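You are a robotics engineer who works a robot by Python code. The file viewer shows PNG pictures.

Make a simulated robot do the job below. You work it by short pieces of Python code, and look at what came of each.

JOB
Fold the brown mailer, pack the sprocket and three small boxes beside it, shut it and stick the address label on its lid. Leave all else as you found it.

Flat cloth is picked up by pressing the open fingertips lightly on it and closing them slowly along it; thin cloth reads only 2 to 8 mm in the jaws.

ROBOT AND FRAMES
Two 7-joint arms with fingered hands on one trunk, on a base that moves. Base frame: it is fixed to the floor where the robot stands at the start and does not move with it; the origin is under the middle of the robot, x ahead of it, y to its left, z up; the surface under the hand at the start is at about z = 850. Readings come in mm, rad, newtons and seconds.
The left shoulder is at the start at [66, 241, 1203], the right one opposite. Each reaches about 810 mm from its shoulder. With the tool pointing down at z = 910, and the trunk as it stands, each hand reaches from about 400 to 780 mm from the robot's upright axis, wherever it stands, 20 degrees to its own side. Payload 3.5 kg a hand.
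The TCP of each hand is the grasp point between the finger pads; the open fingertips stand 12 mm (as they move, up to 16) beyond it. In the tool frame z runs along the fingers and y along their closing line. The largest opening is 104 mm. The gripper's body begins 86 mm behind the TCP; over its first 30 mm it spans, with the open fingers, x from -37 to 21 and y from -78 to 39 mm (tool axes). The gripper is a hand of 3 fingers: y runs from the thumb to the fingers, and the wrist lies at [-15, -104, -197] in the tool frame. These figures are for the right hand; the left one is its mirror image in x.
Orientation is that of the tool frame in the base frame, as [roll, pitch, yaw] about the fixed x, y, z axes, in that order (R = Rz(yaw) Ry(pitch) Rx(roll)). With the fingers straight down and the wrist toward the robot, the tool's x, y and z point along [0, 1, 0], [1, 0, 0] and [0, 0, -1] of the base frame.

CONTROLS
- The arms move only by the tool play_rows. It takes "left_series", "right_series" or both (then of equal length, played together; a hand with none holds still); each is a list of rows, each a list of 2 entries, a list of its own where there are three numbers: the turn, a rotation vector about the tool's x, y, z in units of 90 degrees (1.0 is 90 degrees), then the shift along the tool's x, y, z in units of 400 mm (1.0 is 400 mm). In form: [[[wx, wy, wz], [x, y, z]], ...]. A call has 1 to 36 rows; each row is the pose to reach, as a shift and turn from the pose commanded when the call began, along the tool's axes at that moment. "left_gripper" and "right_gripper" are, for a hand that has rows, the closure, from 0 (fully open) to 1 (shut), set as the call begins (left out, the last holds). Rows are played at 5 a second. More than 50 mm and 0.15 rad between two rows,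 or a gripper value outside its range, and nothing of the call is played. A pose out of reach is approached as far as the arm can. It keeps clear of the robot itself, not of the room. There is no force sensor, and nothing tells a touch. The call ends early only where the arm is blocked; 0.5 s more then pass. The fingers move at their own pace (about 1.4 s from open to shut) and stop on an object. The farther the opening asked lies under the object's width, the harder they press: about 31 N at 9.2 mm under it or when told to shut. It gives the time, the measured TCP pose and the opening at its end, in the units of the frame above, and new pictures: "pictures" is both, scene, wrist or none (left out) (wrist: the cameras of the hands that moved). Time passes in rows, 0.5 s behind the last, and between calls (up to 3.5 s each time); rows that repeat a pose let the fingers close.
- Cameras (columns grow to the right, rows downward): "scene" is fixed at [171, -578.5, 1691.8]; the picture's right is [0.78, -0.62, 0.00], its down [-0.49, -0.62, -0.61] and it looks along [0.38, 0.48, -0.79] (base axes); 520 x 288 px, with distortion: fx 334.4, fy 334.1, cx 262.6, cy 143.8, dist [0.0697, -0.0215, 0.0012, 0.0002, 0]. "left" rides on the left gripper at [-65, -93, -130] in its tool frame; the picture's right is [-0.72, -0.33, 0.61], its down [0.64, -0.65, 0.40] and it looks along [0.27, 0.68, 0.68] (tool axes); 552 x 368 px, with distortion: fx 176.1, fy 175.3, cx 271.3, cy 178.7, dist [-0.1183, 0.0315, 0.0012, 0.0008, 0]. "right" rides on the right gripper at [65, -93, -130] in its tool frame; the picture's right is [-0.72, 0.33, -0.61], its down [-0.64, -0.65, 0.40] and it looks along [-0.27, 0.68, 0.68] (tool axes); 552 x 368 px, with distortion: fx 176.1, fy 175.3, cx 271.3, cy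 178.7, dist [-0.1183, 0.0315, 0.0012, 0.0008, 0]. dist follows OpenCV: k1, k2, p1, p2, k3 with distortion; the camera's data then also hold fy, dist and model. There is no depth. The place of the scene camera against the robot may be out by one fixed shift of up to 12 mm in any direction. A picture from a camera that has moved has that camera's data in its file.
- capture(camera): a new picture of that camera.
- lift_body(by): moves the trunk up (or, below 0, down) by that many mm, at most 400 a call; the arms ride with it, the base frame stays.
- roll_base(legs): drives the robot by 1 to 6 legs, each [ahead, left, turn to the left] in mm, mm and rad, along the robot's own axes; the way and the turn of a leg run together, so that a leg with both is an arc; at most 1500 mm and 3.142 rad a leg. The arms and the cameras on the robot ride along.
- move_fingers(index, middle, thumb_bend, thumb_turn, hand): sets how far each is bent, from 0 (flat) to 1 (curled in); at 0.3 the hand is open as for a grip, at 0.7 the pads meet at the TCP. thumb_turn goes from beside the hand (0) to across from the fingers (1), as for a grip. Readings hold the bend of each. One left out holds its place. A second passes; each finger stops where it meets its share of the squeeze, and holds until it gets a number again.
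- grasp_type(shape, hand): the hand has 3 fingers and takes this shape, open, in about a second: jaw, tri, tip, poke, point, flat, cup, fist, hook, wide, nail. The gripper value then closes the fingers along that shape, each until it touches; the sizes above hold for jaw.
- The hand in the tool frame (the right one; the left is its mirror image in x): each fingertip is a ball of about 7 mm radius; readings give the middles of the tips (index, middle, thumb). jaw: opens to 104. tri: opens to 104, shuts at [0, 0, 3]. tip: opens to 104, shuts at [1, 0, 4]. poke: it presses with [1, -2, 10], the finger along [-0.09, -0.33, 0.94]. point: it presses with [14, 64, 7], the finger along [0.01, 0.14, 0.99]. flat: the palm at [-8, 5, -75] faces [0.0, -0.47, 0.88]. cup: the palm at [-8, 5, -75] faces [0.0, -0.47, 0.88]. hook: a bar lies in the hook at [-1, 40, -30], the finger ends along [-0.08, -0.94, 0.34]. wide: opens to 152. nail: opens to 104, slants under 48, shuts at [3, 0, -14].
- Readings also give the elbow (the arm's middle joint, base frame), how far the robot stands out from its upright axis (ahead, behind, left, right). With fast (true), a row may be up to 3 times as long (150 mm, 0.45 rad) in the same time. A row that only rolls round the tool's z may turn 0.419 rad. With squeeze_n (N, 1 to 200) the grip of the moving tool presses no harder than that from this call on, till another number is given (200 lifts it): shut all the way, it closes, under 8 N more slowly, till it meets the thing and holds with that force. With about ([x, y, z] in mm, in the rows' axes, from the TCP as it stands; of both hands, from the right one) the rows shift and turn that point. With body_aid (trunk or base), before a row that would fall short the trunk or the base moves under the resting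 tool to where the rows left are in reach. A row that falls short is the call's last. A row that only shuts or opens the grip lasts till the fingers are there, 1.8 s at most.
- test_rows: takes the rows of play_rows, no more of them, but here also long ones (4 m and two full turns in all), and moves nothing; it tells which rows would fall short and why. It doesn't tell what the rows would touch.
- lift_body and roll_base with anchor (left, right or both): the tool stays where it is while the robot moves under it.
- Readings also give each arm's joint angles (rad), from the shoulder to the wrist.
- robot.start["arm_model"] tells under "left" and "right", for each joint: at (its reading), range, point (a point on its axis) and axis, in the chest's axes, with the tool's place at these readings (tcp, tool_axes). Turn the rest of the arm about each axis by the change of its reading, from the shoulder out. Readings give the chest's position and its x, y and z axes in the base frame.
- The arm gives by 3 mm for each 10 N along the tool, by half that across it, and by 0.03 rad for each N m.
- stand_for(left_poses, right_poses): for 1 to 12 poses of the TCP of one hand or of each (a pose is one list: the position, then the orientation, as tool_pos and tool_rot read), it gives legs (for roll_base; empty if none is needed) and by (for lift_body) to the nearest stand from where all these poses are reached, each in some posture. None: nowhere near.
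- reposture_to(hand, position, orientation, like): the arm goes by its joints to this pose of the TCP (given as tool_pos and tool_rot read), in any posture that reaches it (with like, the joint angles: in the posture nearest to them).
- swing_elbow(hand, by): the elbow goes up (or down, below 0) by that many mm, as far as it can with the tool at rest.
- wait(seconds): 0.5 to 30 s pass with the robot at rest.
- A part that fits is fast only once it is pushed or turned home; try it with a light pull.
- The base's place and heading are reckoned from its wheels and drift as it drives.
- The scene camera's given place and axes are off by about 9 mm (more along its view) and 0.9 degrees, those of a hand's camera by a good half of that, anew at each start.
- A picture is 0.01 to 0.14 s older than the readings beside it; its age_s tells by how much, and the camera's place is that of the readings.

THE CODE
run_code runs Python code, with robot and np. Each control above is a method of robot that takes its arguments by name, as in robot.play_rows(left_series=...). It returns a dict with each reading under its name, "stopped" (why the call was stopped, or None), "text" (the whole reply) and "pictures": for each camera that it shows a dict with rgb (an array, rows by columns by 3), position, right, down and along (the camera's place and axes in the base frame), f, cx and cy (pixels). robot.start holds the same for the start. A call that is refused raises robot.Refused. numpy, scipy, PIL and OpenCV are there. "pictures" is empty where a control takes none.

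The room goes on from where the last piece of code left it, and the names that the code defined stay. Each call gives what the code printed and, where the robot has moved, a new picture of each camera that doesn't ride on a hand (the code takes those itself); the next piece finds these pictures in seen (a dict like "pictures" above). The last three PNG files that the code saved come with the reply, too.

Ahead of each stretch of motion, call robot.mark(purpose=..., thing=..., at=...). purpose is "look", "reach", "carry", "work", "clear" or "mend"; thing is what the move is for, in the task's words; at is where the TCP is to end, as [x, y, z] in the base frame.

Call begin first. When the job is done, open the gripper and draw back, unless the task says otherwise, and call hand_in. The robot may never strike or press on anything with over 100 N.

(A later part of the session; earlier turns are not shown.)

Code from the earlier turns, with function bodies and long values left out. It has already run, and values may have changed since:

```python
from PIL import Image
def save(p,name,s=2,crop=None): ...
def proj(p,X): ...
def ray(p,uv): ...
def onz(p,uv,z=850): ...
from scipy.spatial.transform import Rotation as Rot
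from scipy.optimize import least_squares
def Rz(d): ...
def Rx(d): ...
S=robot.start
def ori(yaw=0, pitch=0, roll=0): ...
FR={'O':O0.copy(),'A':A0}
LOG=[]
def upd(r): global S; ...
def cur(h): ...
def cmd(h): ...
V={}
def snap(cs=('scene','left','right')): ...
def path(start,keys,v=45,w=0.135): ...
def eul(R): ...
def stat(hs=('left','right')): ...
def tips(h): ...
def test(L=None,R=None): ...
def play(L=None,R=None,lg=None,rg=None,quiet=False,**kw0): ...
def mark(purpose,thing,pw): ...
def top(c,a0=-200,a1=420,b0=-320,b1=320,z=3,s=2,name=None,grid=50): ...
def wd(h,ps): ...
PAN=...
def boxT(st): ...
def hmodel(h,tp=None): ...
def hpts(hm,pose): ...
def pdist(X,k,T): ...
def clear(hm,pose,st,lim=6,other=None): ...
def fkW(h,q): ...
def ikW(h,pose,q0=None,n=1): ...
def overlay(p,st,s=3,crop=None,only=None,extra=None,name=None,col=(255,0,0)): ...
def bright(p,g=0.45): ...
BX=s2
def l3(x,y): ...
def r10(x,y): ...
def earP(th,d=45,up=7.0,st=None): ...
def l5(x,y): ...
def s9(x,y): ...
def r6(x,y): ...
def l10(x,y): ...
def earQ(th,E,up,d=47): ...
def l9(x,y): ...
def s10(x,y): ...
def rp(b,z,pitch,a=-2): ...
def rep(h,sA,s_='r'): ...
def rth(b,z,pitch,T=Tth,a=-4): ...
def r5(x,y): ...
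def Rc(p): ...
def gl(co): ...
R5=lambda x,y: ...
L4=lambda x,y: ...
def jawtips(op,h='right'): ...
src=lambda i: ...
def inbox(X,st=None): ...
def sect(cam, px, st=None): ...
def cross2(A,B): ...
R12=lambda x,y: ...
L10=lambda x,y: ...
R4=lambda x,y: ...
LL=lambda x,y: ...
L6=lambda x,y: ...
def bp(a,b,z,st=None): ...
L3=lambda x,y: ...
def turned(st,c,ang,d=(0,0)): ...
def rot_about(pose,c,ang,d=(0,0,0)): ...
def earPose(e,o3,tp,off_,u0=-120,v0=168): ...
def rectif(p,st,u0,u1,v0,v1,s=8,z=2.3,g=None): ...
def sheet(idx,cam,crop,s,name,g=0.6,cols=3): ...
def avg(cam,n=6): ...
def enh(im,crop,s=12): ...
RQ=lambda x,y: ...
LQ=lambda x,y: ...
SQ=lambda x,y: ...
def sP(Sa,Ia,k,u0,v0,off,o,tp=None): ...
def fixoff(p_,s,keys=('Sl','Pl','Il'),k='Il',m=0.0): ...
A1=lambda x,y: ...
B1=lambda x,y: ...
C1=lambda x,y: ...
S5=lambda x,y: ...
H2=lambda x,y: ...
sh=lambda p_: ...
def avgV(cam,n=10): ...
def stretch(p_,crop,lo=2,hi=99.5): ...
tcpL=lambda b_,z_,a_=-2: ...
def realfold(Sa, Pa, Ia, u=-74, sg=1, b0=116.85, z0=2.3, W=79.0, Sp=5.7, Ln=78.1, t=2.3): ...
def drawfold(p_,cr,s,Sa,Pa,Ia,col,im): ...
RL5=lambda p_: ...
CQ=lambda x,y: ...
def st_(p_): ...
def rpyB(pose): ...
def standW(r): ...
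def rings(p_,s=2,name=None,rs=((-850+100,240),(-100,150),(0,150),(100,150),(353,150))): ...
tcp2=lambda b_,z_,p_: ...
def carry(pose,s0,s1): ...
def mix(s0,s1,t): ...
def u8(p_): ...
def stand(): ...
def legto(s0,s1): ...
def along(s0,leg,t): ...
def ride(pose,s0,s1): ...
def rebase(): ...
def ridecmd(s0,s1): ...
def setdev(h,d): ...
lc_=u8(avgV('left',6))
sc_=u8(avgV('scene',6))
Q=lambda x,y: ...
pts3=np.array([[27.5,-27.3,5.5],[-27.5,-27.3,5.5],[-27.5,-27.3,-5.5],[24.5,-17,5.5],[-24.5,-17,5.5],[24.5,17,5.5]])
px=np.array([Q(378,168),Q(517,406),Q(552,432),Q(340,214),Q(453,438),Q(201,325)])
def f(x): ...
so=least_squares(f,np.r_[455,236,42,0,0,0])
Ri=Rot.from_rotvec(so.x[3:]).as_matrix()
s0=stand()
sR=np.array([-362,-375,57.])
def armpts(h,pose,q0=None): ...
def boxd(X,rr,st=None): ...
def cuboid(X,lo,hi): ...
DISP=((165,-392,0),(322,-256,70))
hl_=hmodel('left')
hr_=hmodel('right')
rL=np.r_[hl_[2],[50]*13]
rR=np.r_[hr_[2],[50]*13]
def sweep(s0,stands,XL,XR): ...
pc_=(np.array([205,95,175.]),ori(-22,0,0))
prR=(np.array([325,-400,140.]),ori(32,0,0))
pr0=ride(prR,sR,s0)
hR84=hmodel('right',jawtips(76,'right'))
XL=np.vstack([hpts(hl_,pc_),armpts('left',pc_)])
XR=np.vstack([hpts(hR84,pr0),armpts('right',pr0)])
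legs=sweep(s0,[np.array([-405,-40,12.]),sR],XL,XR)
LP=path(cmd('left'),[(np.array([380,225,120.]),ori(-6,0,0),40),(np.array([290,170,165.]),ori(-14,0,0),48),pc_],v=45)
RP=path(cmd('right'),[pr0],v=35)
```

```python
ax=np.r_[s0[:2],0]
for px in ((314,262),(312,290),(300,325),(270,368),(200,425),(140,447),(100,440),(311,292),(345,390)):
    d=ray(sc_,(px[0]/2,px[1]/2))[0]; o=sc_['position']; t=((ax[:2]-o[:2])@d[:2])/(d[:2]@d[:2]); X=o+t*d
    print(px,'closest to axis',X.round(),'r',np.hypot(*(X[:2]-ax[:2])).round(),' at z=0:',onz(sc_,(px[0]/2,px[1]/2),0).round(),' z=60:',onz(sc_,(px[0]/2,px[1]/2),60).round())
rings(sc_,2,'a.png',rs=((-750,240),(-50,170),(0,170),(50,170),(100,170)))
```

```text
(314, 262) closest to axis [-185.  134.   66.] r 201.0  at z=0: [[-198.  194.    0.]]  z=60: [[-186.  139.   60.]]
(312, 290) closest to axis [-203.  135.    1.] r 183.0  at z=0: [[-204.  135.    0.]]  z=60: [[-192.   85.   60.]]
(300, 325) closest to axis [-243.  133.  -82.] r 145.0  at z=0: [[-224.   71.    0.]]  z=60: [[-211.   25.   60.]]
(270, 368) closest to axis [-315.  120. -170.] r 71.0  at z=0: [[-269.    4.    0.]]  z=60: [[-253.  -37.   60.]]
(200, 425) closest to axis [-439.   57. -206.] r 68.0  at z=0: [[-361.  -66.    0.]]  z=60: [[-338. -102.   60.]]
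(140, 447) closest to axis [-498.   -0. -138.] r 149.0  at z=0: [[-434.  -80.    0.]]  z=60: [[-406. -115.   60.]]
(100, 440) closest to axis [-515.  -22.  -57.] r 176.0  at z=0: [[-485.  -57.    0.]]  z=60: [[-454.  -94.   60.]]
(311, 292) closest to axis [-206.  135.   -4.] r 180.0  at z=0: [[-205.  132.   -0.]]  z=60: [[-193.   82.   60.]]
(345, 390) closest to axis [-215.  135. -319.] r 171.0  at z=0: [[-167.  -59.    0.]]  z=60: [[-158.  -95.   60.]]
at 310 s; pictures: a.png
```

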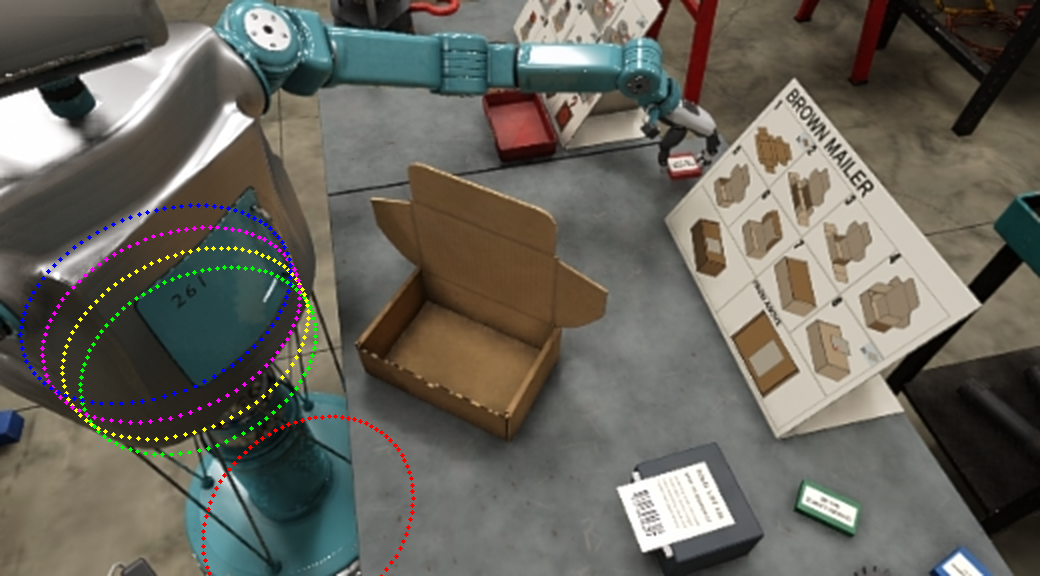

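```python
sR=np.array([-374,-392,60.]); pr0=ride(prR,sR,s0)
XR=np.vstack([hpts(hR84,pr0),armpts('right',pr0)])
legs=sweep(s0,[np.array([-410,-50,14.]),sR],XL,XR)
RP=path(cmd('right'),[pr0],v=35)
mark('carry','red small box',bp(0,72,14))
play(L=LP,R=RP,rg=0.27,squeeze_n=14)
dv={h:cur(h)[0]-cmd(h)[0] for h in ('left','right')}
r=upd(robot.roll_base(legs=legs)); sN=stand(); print(r['stopped'],sN,S['clock'])
ridecmd(s0,sN)
for h in dv: setdev(h,Rz(sN[2]-s0[2])@dv[h])
stat(); snap()
overlay(bright(V['left'],0.9),BX,2,name='a.png'); overlay(V['scene'],BX,2,name='b.png'); save(bright(V['right'],0.9),'c.png',2)
```

```text
[-395.   72.  -28.] L ('T', 83) [213. 146. 171.] R ('F', 390) disp 575 [-351. -661.  135.] leg 422
[-405.   49.  -20.] L ('T', 103) [185. 212. 171.] R ('F', 381) disp 499 [-254. -670.  135.] leg 405
[-412.   25.  -11.] L ('T', 128) [148. 272. 172.] R ('F', 372) disp 419 [-157. -664.  136.] leg 385
[-415.   -0.   -3.] L ('T', 158) [103. 327. 171.] R ('F', 362) disp 338 [ -62. -644.  135.] leg 364
[-414.  -25.    6.] L ('Dl', 173) [ 50. 374. 171.] R ('F', 351) disp 258 [  30. -610.  135.] leg 342
[-410.  -50.   14.] L ('Dl', 193) [-10. 413. 172.] R ('F', 323) disp 183 [ 115. -563.  136.] leg 318
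[-423. -107.   22.] L ('Dl', 193) [-89. 405. 172.] R ('F', 320) disp 160 [ 165. -546.  136.] leg 276
[-429. -166.   29.] L ('Dl', 204) [-166.  387.  172.] R ('Sr', 316) disp 139 [ 213. -522.  136.] leg 231
[-427. -225.   37.] L ('Dl', 227) [-239.  358.  172.] R ('Sr', 313) disp 113 [ 257. -492.  136.] leg 184
[-417. -283.   45.] L ('Dl', 257) [-309.  320.  172.] R ('Sr', 310) disp 85 [ 297. -457.  136.] leg 136
[-399. -339.   52.] L ('Dl', 292) [-373.  273.  172.] R ('Dr', 291) disp 63 [ 331. -416.  136.] leg 86
[-374. -392.   60.] L ('Dl', 329) [-429.  218.  172.] R ('Dr', 268) disp 67 [ 360. -371.  136.] leg 34
left at [208.5  94.4 179.6] [-21.9   0.6  -0.5] dev [ 3.5 -0.6  4.6] 0.8deg open 47.3 q [ 0.77  1.12 -0.39  2.19  0.88 -1.65  0.92]
   tips [[234.2, 76.9, 176.5], [241.0, 92.6, 175.6], [178.1, 106.5, 176.2]] tool [[-6.6, 30.3, 3.5], [10.5, 30.7, 4.2], [-0.1, -32.8, 3.1]]
right at [-472.6 -603.3  152. ] [-64.9   1.2  -1.5] dev [-2.3 -3.  12. ] 2.0deg open 78.1 q [ 0.32  2.27 -0.95  1.95  1.4  -0.21  0.9 ]
   tips [[-448.2, -641.8, 148.7], [-463.4, -648.9, 149.5], [-491.7, -561.4, 147.6]] tool [[5.8, 45.2, 4.1], [-11.0, 45.1, 3.8], [0.6, -46.1, 3.4]]
None [-375.20408214 -381.8858284    59.67046822] 317.3
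left at [-436.4  204.1  178.9] [74.3  0.5 -0.6] dev [0.2 3.6 4.6] 0.8deg open 46.9 q [ 0.77  1.12 -0.38  2.19  0.88 -1.64  0.92]
   tips [[-421.8, 231.5, 175.8], [-438.1, 236.5, 174.9], [-445.1, 172.5, 175.5]] tool [[-6.6, 30.3, 3.5], [10.5, 30.7, 4.2], [-0.1, -32.8, 3.1]]
right at [ 329.2 -396.6  151.9] [31.3  1.  -1.5] dev [ 3.2 -1.9 12. ] 1.8deg open 78.1 q [ 0.32  2.27 -0.95  1.95  1.4  -0.21  0.9 ]
   tips [[364.9, -368.2, 148.4], [373.5, -382.6, 149.1], [289.6, -420.1, 147.7]] tool [[5.8, 45.2, 4.1], [-11.0, 45.1, 3.8], [0.6, -46.1, 3.4]]
at 317 s; pictures: scene, a.png, b.png, c.png
```

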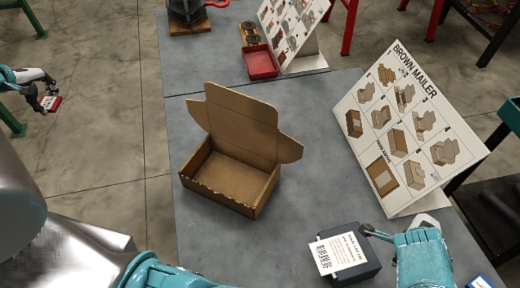

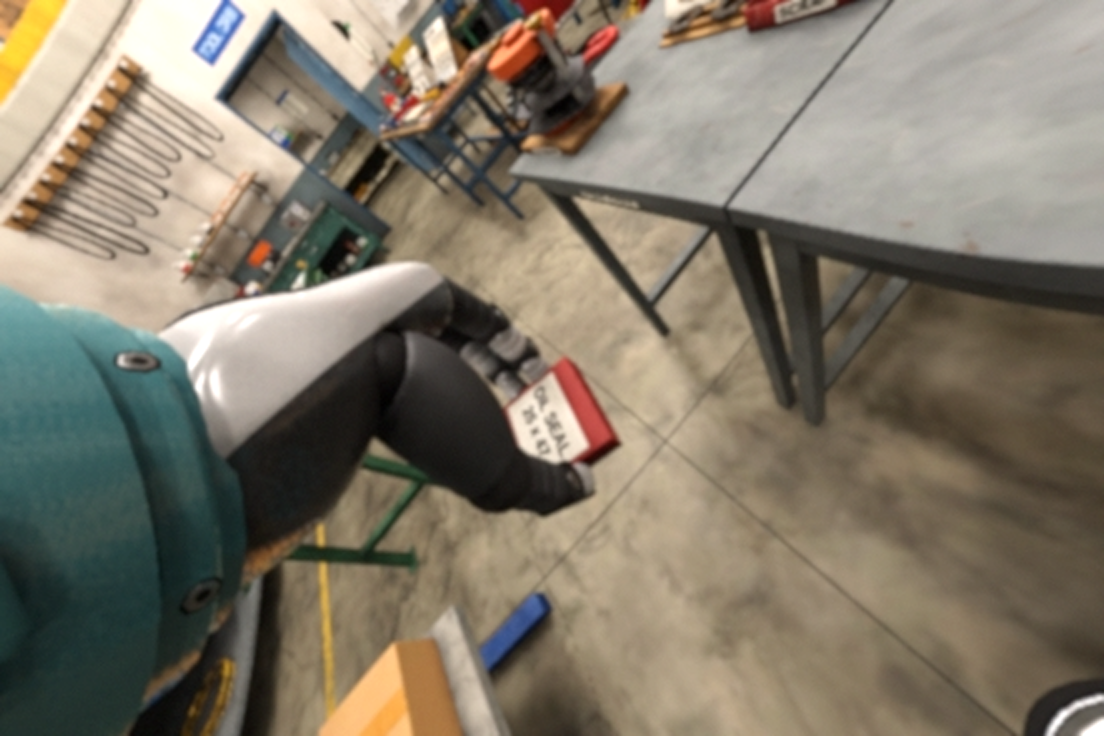

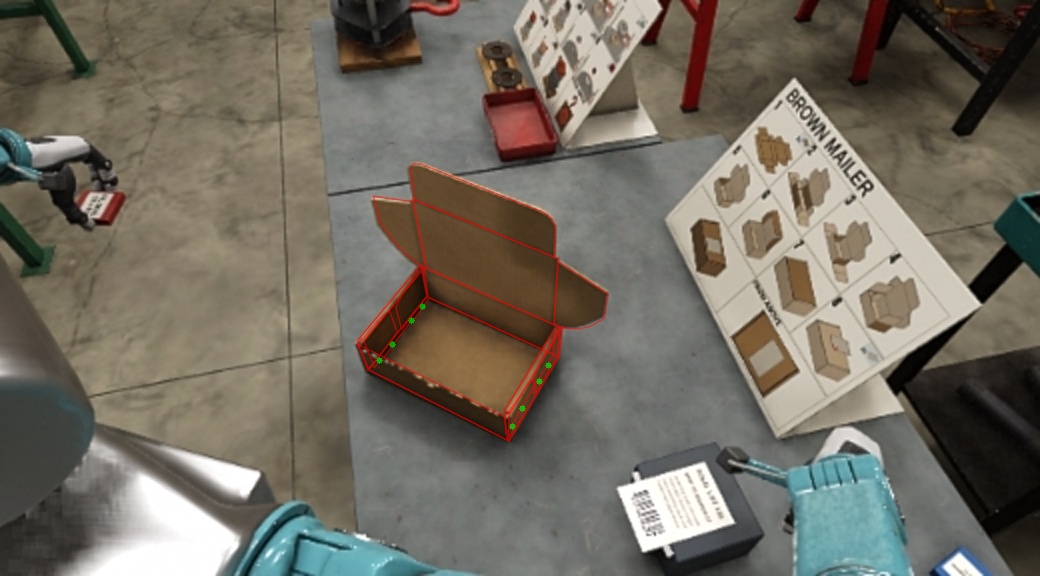

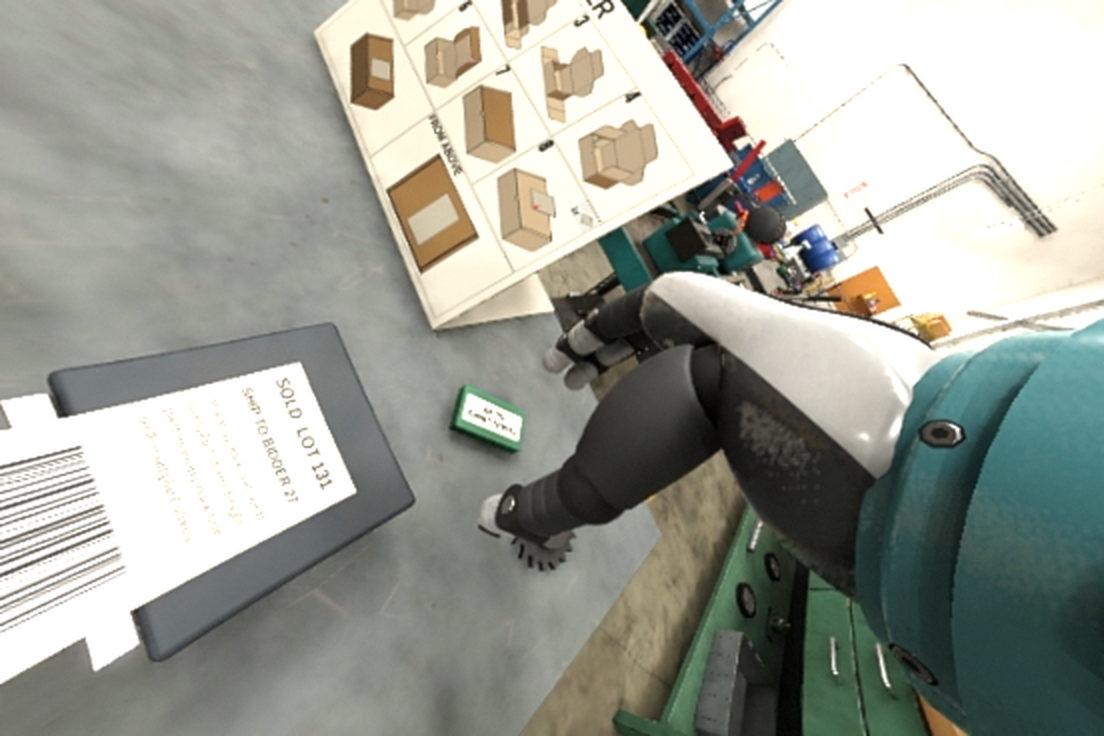

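```python
sc_=u8(avgV('scene',6)); lc_=u8(avgV('left',6)); rc_=u8(avgV('right',6))
sc0=LOG[-4][3]['scene']
overlay(rc_,None,7,(200,145,290,235),name='a.png'); overlay(lc_,None,7,(330,70,420,140),name='b.png')
ims=[]
for p_ in (sc0,rc_):
    top(p_,280,500,-480,180,0,2,'t.png',50); ims.append(np.array(Image.open('t.png').convert('RGB')))
top(lc_,-230,-10,-20,640,0,2,'t.png',50); ims.append(np.array(Image.open('t.png').convert('RGB')))
Image.fromarray(np.vstack(ims)).save('c.png')
```

```text
at 317 s; pictures: b.png, t.png, c.png
```

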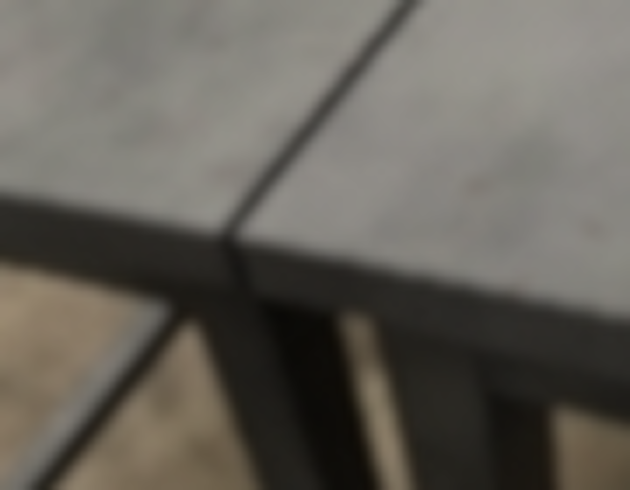

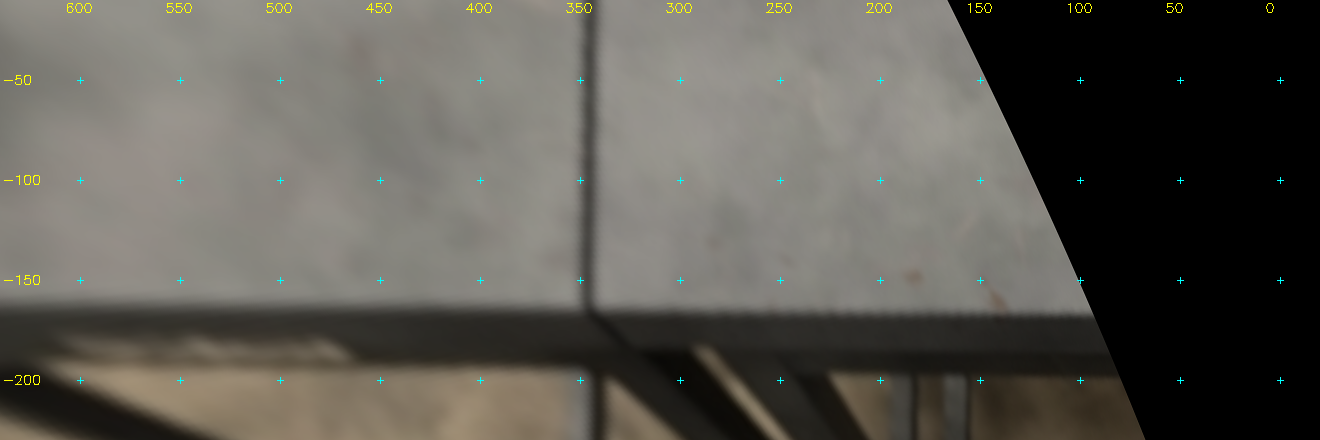

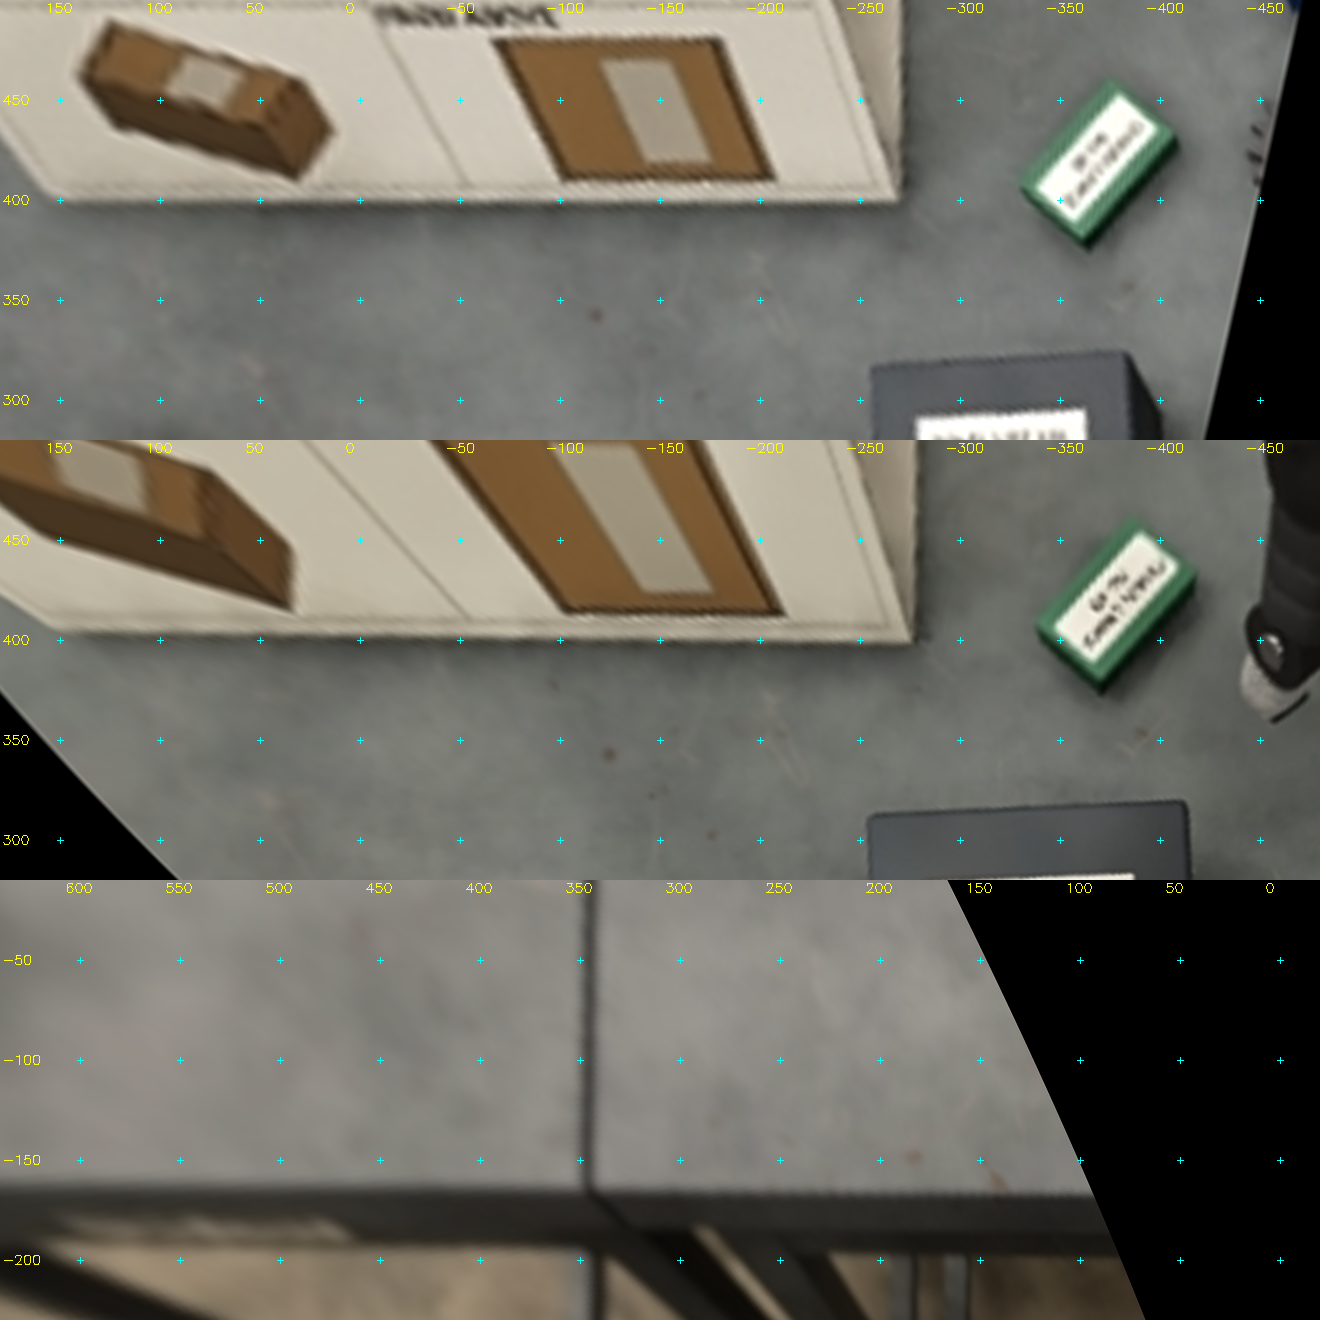

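```python
def fixdrift(t,ang_):
    FR['O']=FR['O']+Rz(FR['A'])@np.array([t[0],t[1],0.]); FR['A']=FR['A']+ang_
fixdrift((-0.5,-3.2),-0.55); print(stand())
Rb=Rz(BX['yaw']); hl_=hmodel('left'); hL62=hmodel('left',jawtips(62,'left'))
for a_ in (-6,-2,2):
    print(a_,clear(hL62,(bp(a_,68,15),Rb@ori(0,0,0)),BX,lim=10))
plR=(bp(-1,68,15),Rb@ori(0,0,0))
LP=path(cmd('left'),[(bp(-110,150,165),Rb@ori(10,0,0),48),(bp(-25,75,135),plR[1],42),(bp(-8,68,105),plR[1],30)])
print([clear(hl_,p_,BX,lim=15) for p_ in LP],wd('left',LP))
g=np.array([414,-371,13.]); Rg=ori(48,0,0)
RP=path(cmd('right'),[(g+[-10,-10,52],Rg)],v=30); print(wd('right',RP))
test(L=LP+[plR],R=RP+[(g,Rg)])
mark('carry','red small box',plR[0])
play(L=LP,R=RP,rg=0.3,squeeze_n=14)
snap(); lc_=u8(avgV('left',4)); rc_=u8(avgV('right',6))
overlay(bright(lc_,0.8),BX,2,name='a.png'); top(rc_,350,480,-440,-310,13,6,'b.png',10); save(bright(rc_,0.9),'c.png',4,(150,120,400,340))
```

```text
[-371.05175122 -382.26522693   60.22046822]
-6 {'idx-base': 5, 'idxTip-base': 1, 'mid-base': 4, 'midTip-base': 1, 'thb-base': 7, 'thbTip-base': 2, 'idx-table': 7, 'idxTip-table': 4, 'mid-table': 6, 'midTip-table': 4, 'thb-table': 9, 'thbTip-table': 4}
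-2 {'idx-base': 5, 'idxTip-base': 1, 'mid-base': 4, 'midTip-base': 1, 'thb-base': 7, 'thbTip-base': 2, 'idx-table': 7, 'idxTip-table': 4, 'mid-table': 6, 'midTip-table': 4, 'thb-table': 9, 'thbTip-table': 4}
2 {'idx-base': 5, 'idxTip-base': 1, 'mid-base': 4, 'midTip-base': 1, 'thb-base': 7, 'thbTip-base': 2, 'mid-B': 6, 'idx-table': 7, 'idxTip-table': 4, 'mid-table': 6, 'midTip-table': 4, 'thb-table': 9, 'thbTip-table': 4}
[{}, {}, {}, {}, {}, {}, {}, {}, {}, {}, {}, {}, {}] [297, 282, 272, 268, 270, 278, 292, 310, 344, 378, 413, 423, 434]
[402, 427, 454, 481]
14 rows: every row is in reach
left fingertips at the last pose, as now bent (base frame): [[433.0, -48.0, 870.0], [427.0, -32.0, 870.0], [373.0, -68.0, 870.0]]
right fingertips at the last pose, as now bent (base frame): [[714.0, -560.0, 875.0], [721.0, -576.0, 875.0], [633.0, -602.0, 875.0]]
left at [-48.5 -11.6 111.4] [48.   0.7 -0.4] dev [1.4 2.9 6.4] 0.8deg open 47.0 q [ 1.61  0.05 -1.64  1.67  0.82 -1.42  1.48]
   tips [[-23.3, 6.6, 108.3], [-35.7, 18.3, 107.5], [-70.3, -36.0, 107.9]] tool [[-6.6, 30.3, 3.5], [10.5, 30.7, 4.2], [-0.1, -32.8, 3.1]]
right at [ 410.8 -383.7   80.4] [47.3  0.8 -1.8] dev [ 6.8 -2.7 15.4] 2.1deg open 73.7 q [ 0.64  1.78 -1.04  1.42  2.02 -0.44 -0.29]
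   tips [[436.3, -348.0, 77.3], [448.3, -360.1, 77.8], [381.1, -416.2, 76.7]] tool [[5.5, 43.5, 3.6], [-11.5, 42.8, 3.6], [-0.1, -44.0, 3.1]]
at 320 s; pictures: scene, a.png, b.png, c.png
```

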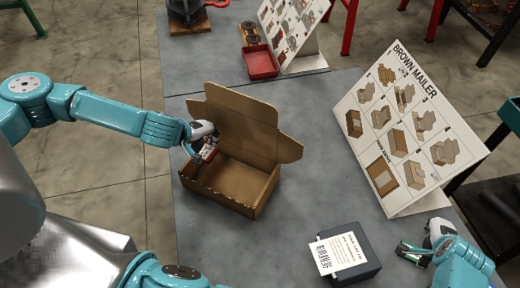

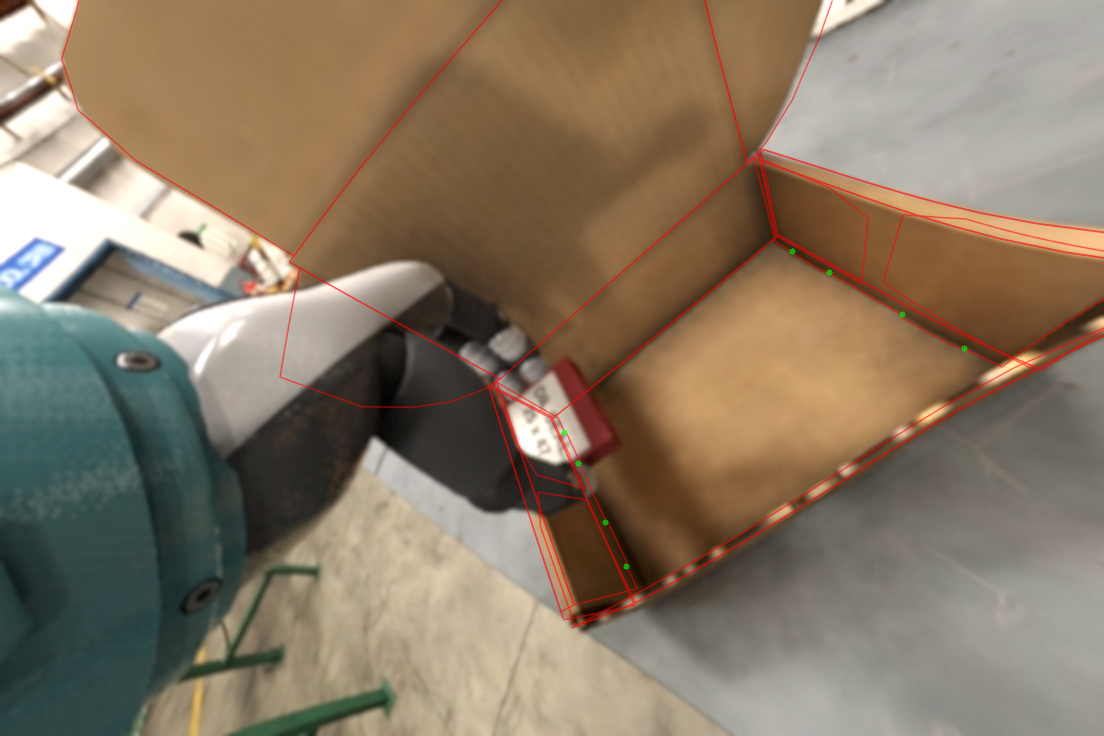

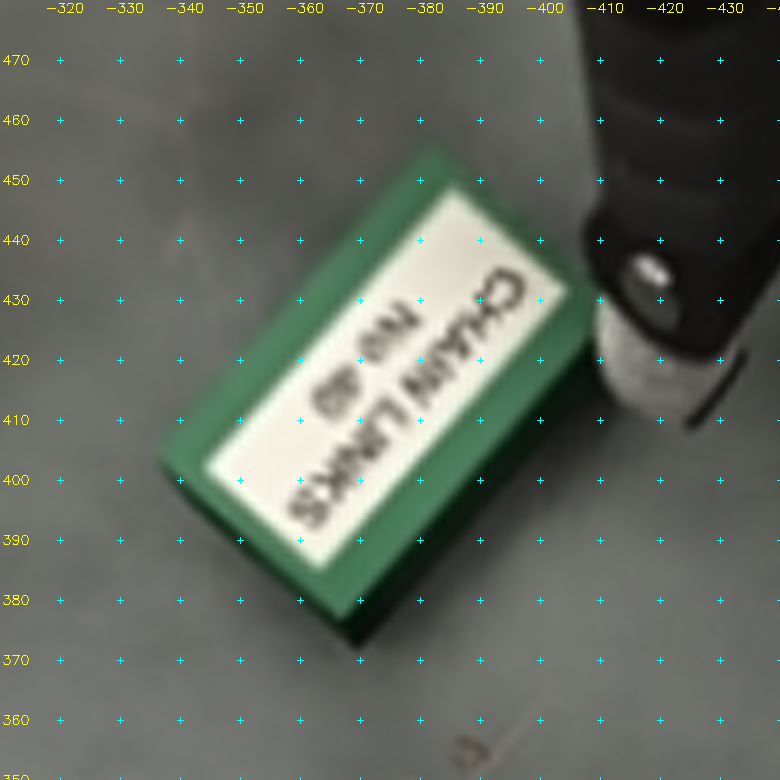

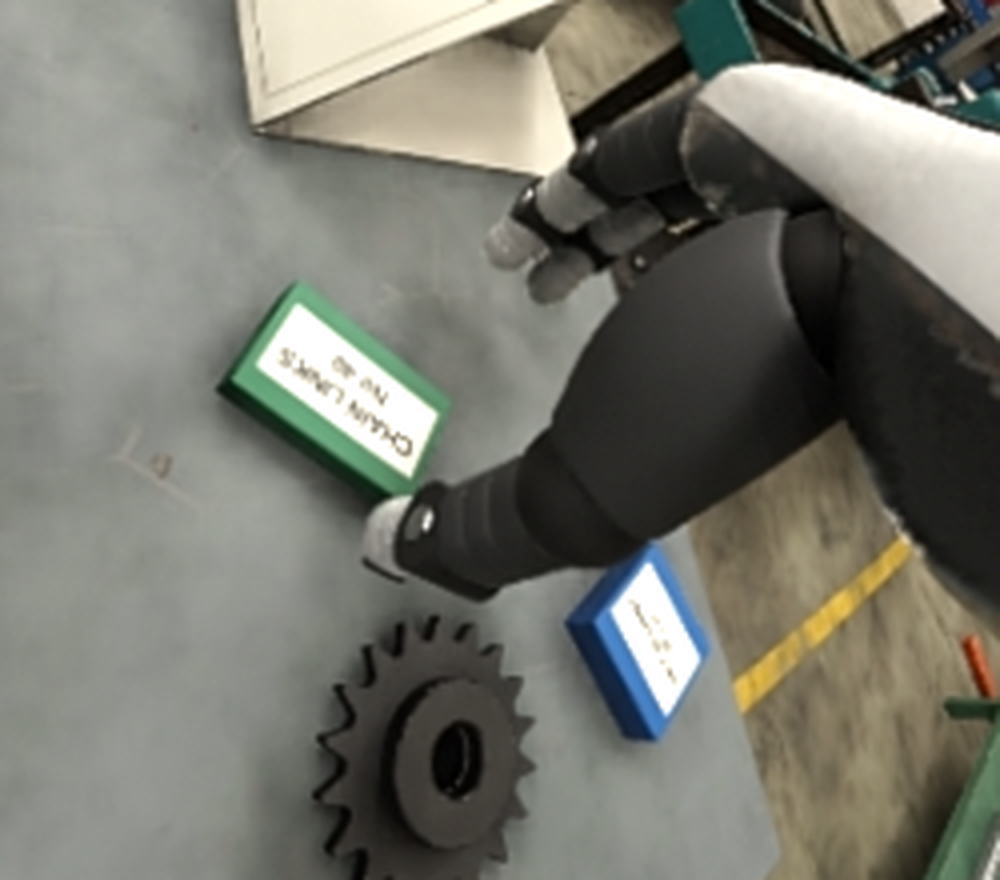

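```python
save(bright(rc_,0.8),'a.png',10,(195,180,335,360))
print(rc_['position'].round(1))
def fitcub(x0,obs):
    def P3(x,c): return np.array([x[0],x[1],0])+Rz(x[2])@np.array([c[0]*x[3]/2,c[1]*x[4]/2,c[2]*x[5]])
    so=least_squares(lambda x:np.concatenate([proj(p_,P3(x,c))[0]-np.array(px) for p_,c,px in obs]),x0); print(so.x.round(1),so.fun.round(1)); return so.x
Q=lambda x,y:(150+x/4-0.5,120+y/4-0.5)
SG=lambda x,y:(385+x/14-0.5,230+y/14-0.5)
gr=fitcub([415,-373,49,42,68,13],[(rc_,(1,1,1),Q(298,281)),(rc_,(-1,1,1),Q(226,378)),(rc_,(1,-1,1),Q(454,404)),(rc_,(-1,1,0),Q(218,390))])
bl=fitcub([526,-485,20,47,56,13],[(rc_,(1,1,1),Q(655,545)),(rc_,(-1,1,1),Q(590,620)),(rc_,(-1,1,0),Q(566,622)),(rc_,(1,-1,1),Q(711,646)),(rc_,(-1,-1,1),Q(656,740)),(rc_,(-1,-1,0),Q(626,738))])
```

```text
[ 292.8 -408.6  207.6]
[ 418.5 -374.3   48.4   42.5   72.2    9.1] [-0.1 -0.3  0.5  0.6 -0.1  0.1 -0.3 -0.5]
[ 529.5 -485.7   18.5   51.5   51.3   13.6] [ 0.  -0.7  0.6  0.3 -0.1  0.  -0.4  0.4 -0.3  0.1  0.1 -0.1]
at 320 s; pictures: a.png
```

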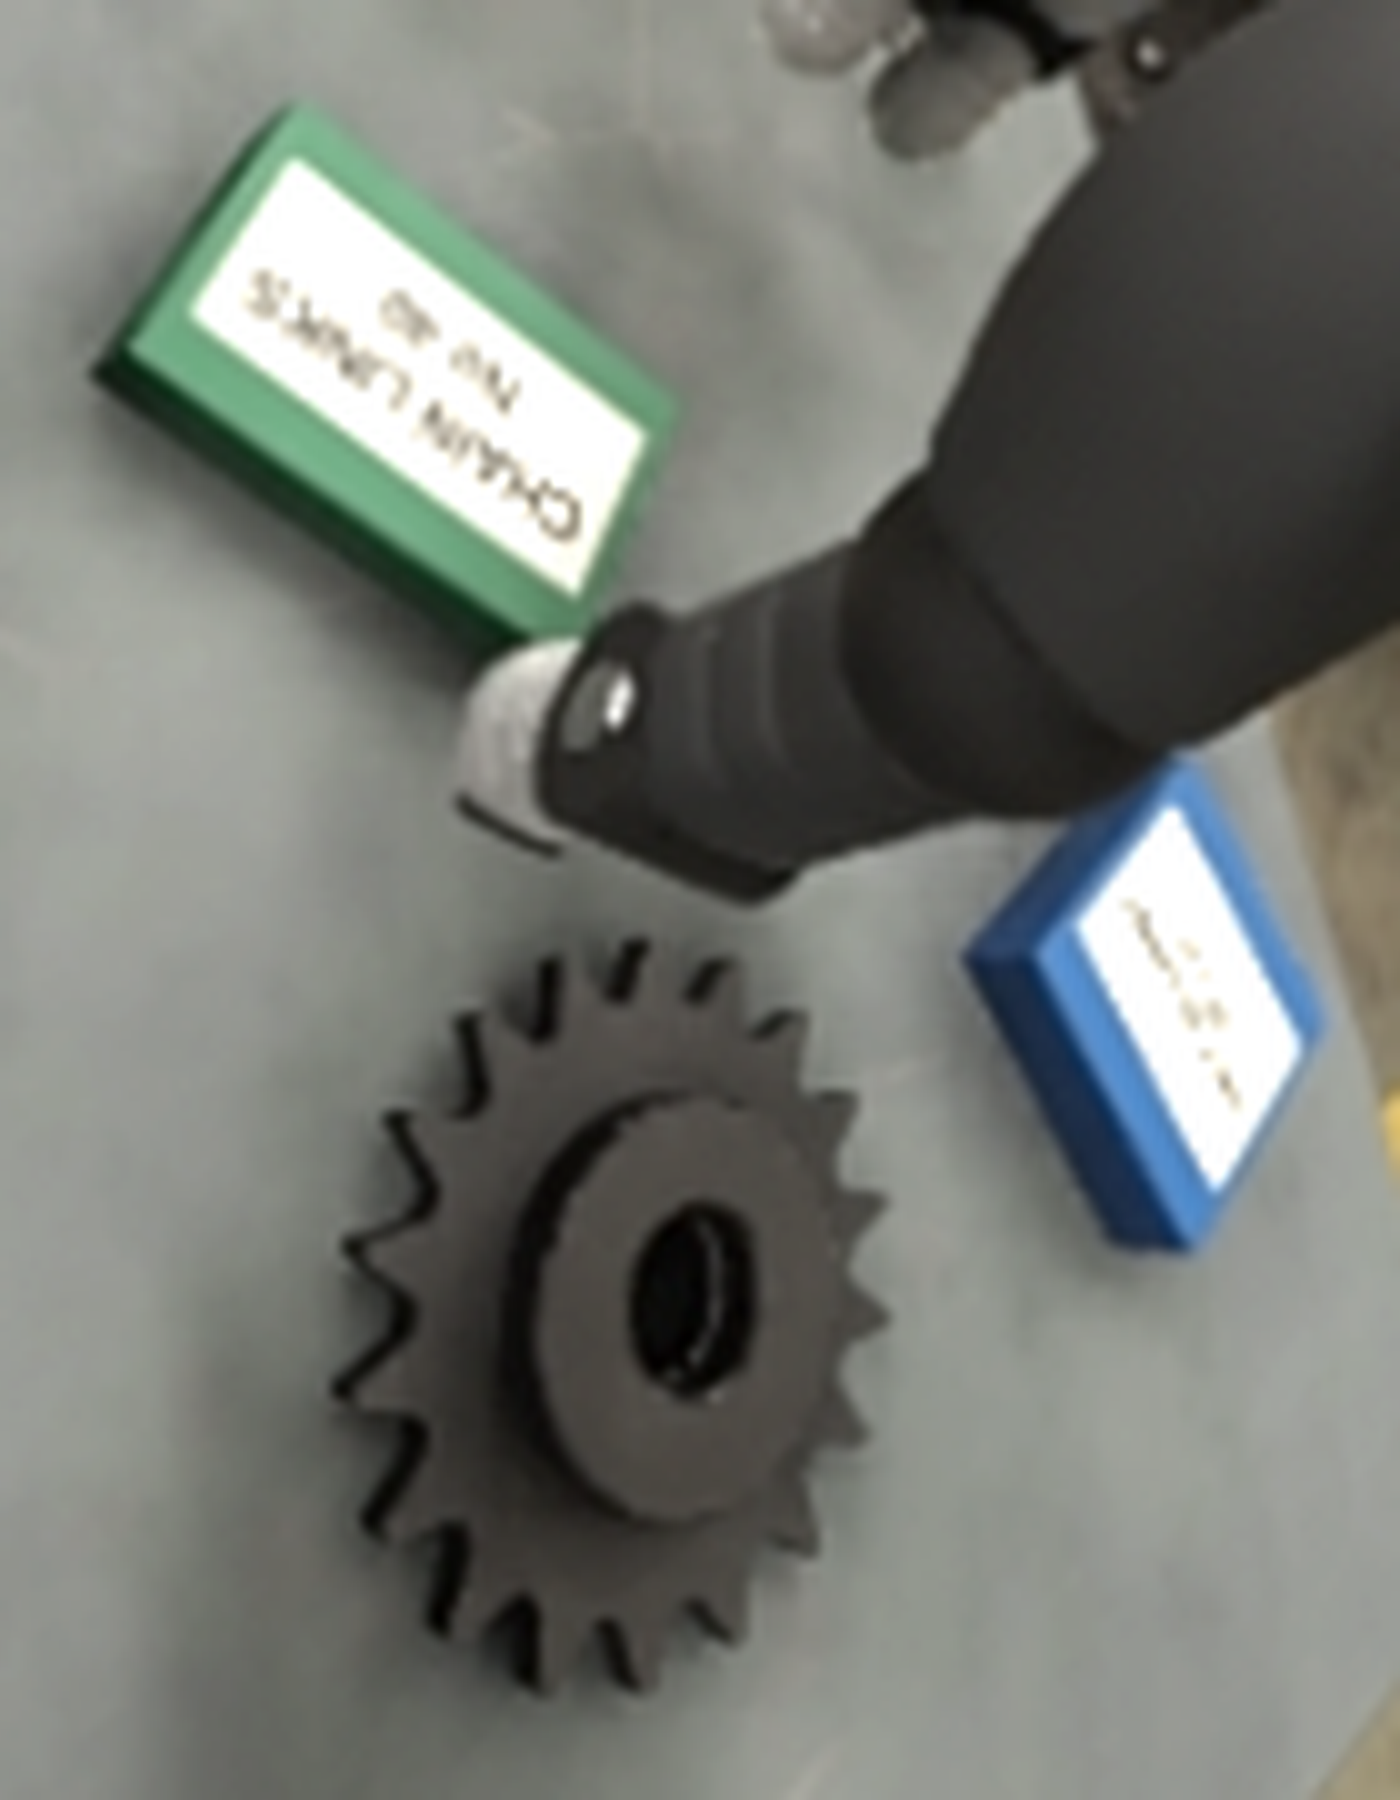

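```python
Q=lambda x,y:(195+x/10-0.5,180+y/10-0.5)
gr=fitcub(gr,[(rc_,(1,1,1),Q(300,98)),(rc_,(-1,1,1),Q(128,345)),(rc_,(1,-1,1),Q(688,405)),(rc_,(-1,1,0),Q(88,374))])
rcS=[rc_]
DL=np.array([1.4,2.9,6.4]); DR=np.array([6.5,-2.7,15.0])
g=np.array([gr[0],gr[1],12.0]); Rg=ori(gr[2]+0.7,-0.6,1.6)
Lr=[(plR[0]-DL+Rb@np.array([-3*z_/90,0,z_]),plR[1]) for z_ in (62,34,14,5,1)]
Rr=[(g-DR+[0,0,z_],Rg) for z_ in (48,28,14,6,2)]
mark('carry','red small box',plR[0])
play(L=Lr,R=Rr,rg=0.36,squeeze_n=14)
print(inbox(cur('left')[0]).round(1))
snap(); rcS.append(u8(avgV('right',4)))
overlay(bright(V['left'],0.8),BX,2,name='a.png'); overlay(bright(rcS[-1],0.8),None,4,(180,120,400,368),name='b.png',extra=tips('right'));
```

```text
[ 417.  -374.4   48.6   41.4   70.5   13.2] [-0.  -0.1  0.1  0.1 -0.   0.1 -0.1 -0.1]
left at [-45.5 -10.7  19.4] [48.   0.7 -0.4] dev [1.2 1.4 9.8] 0.8deg open 47.0 q [ 1.45  0.02 -1.76  1.54  0.65 -1.28  1.53]
   tips [[-20.3, 7.4, 16.3], [-32.7, 19.1, 15.5], [-67.3, -35.2, 15.9]] tool [[-6.6, 30.3, 3.5], [10.5, 30.7, 4.2], [-0.1, -32.8, 3.1]]
right at [ 416.7 -376.5   13.4] [49.1 -0.  -0.1] dev [ 6.3 -4.9 14.4] 1.8deg open 69.2 q [ 0.65  1.6  -1.11  1.23  2.18 -0.43 -0.52]
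   tips [[438.4, -342.6, 9.7], [451.6, -353.2, 9.7], [389.9, -407.2, 10.1]] tool [[5.9, 39.8, 3.7], [-11.0, 40.5, 3.7], [0.2, -40.7, 3.3]]
[-2.3 67.2 19.4]
at 322 s; pictures: scene, a.png, b.png
```

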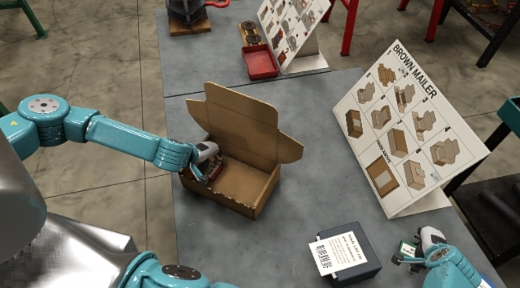

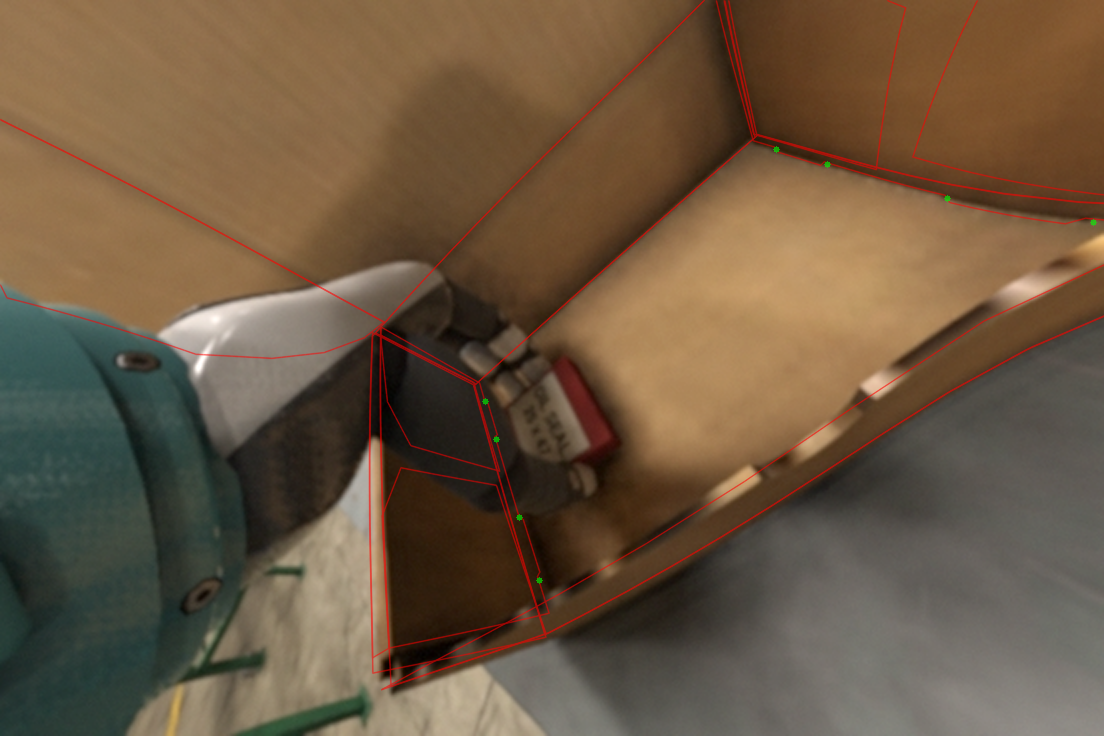

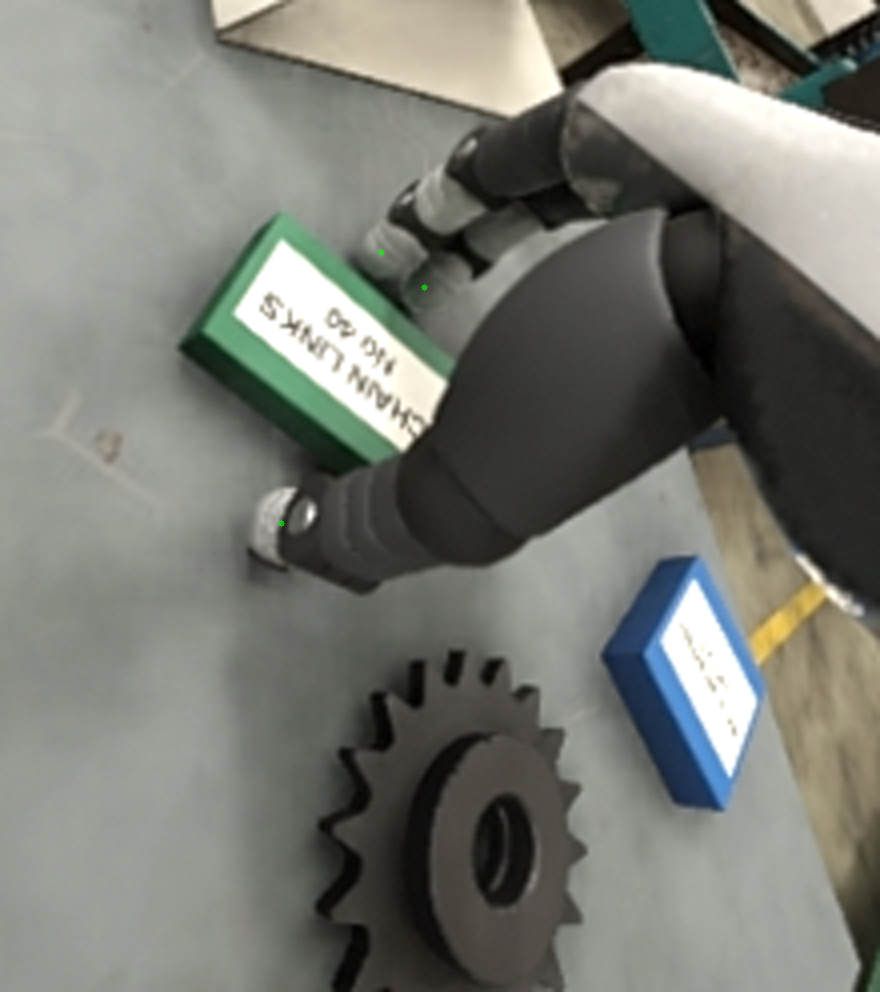

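```python
import inspect
snap(['scene','left','right'])
save(V['scene'],'s.png',3); save(V['left'],'l.png',2); save(V['right'],'r.png',2)
stat()
```

```text
left at [-45.5 -10.7  19.4] [48.   0.7 -0.4] dev [1.2 1.4 9.8] 0.8deg open 47.0 q [ 1.45  0.02 -1.76  1.54  0.65 -1.28  1.53]
   tips [[-20.3, 7.4, 16.3], [-32.7, 19.1, 15.5], [-67.3, -35.2, 15.9]] tool [[-6.6, 30.3, 3.5], [10.5, 30.7, 4.2], [-0.1, -32.8, 3.1]]
right at [ 416.7 -376.5   13.4] [49.1 -0.  -0.1] dev [ 6.3 -4.9 14.4] 1.8deg open 69.2 q [ 0.65  1.6  -1.11  1.23  2.18 -0.43 -0.52]
   tips [[438.4, -342.6, 9.7], [451.6, -353.2, 9.7], [389.9, -407.2, 10.1]] tool [[5.9, 39.8, 3.7], [-11.0, 40.5, 3.7], [0.2, -40.7, 3.3]]
at 322 s; pictures: s.png, l.png, r.png
```

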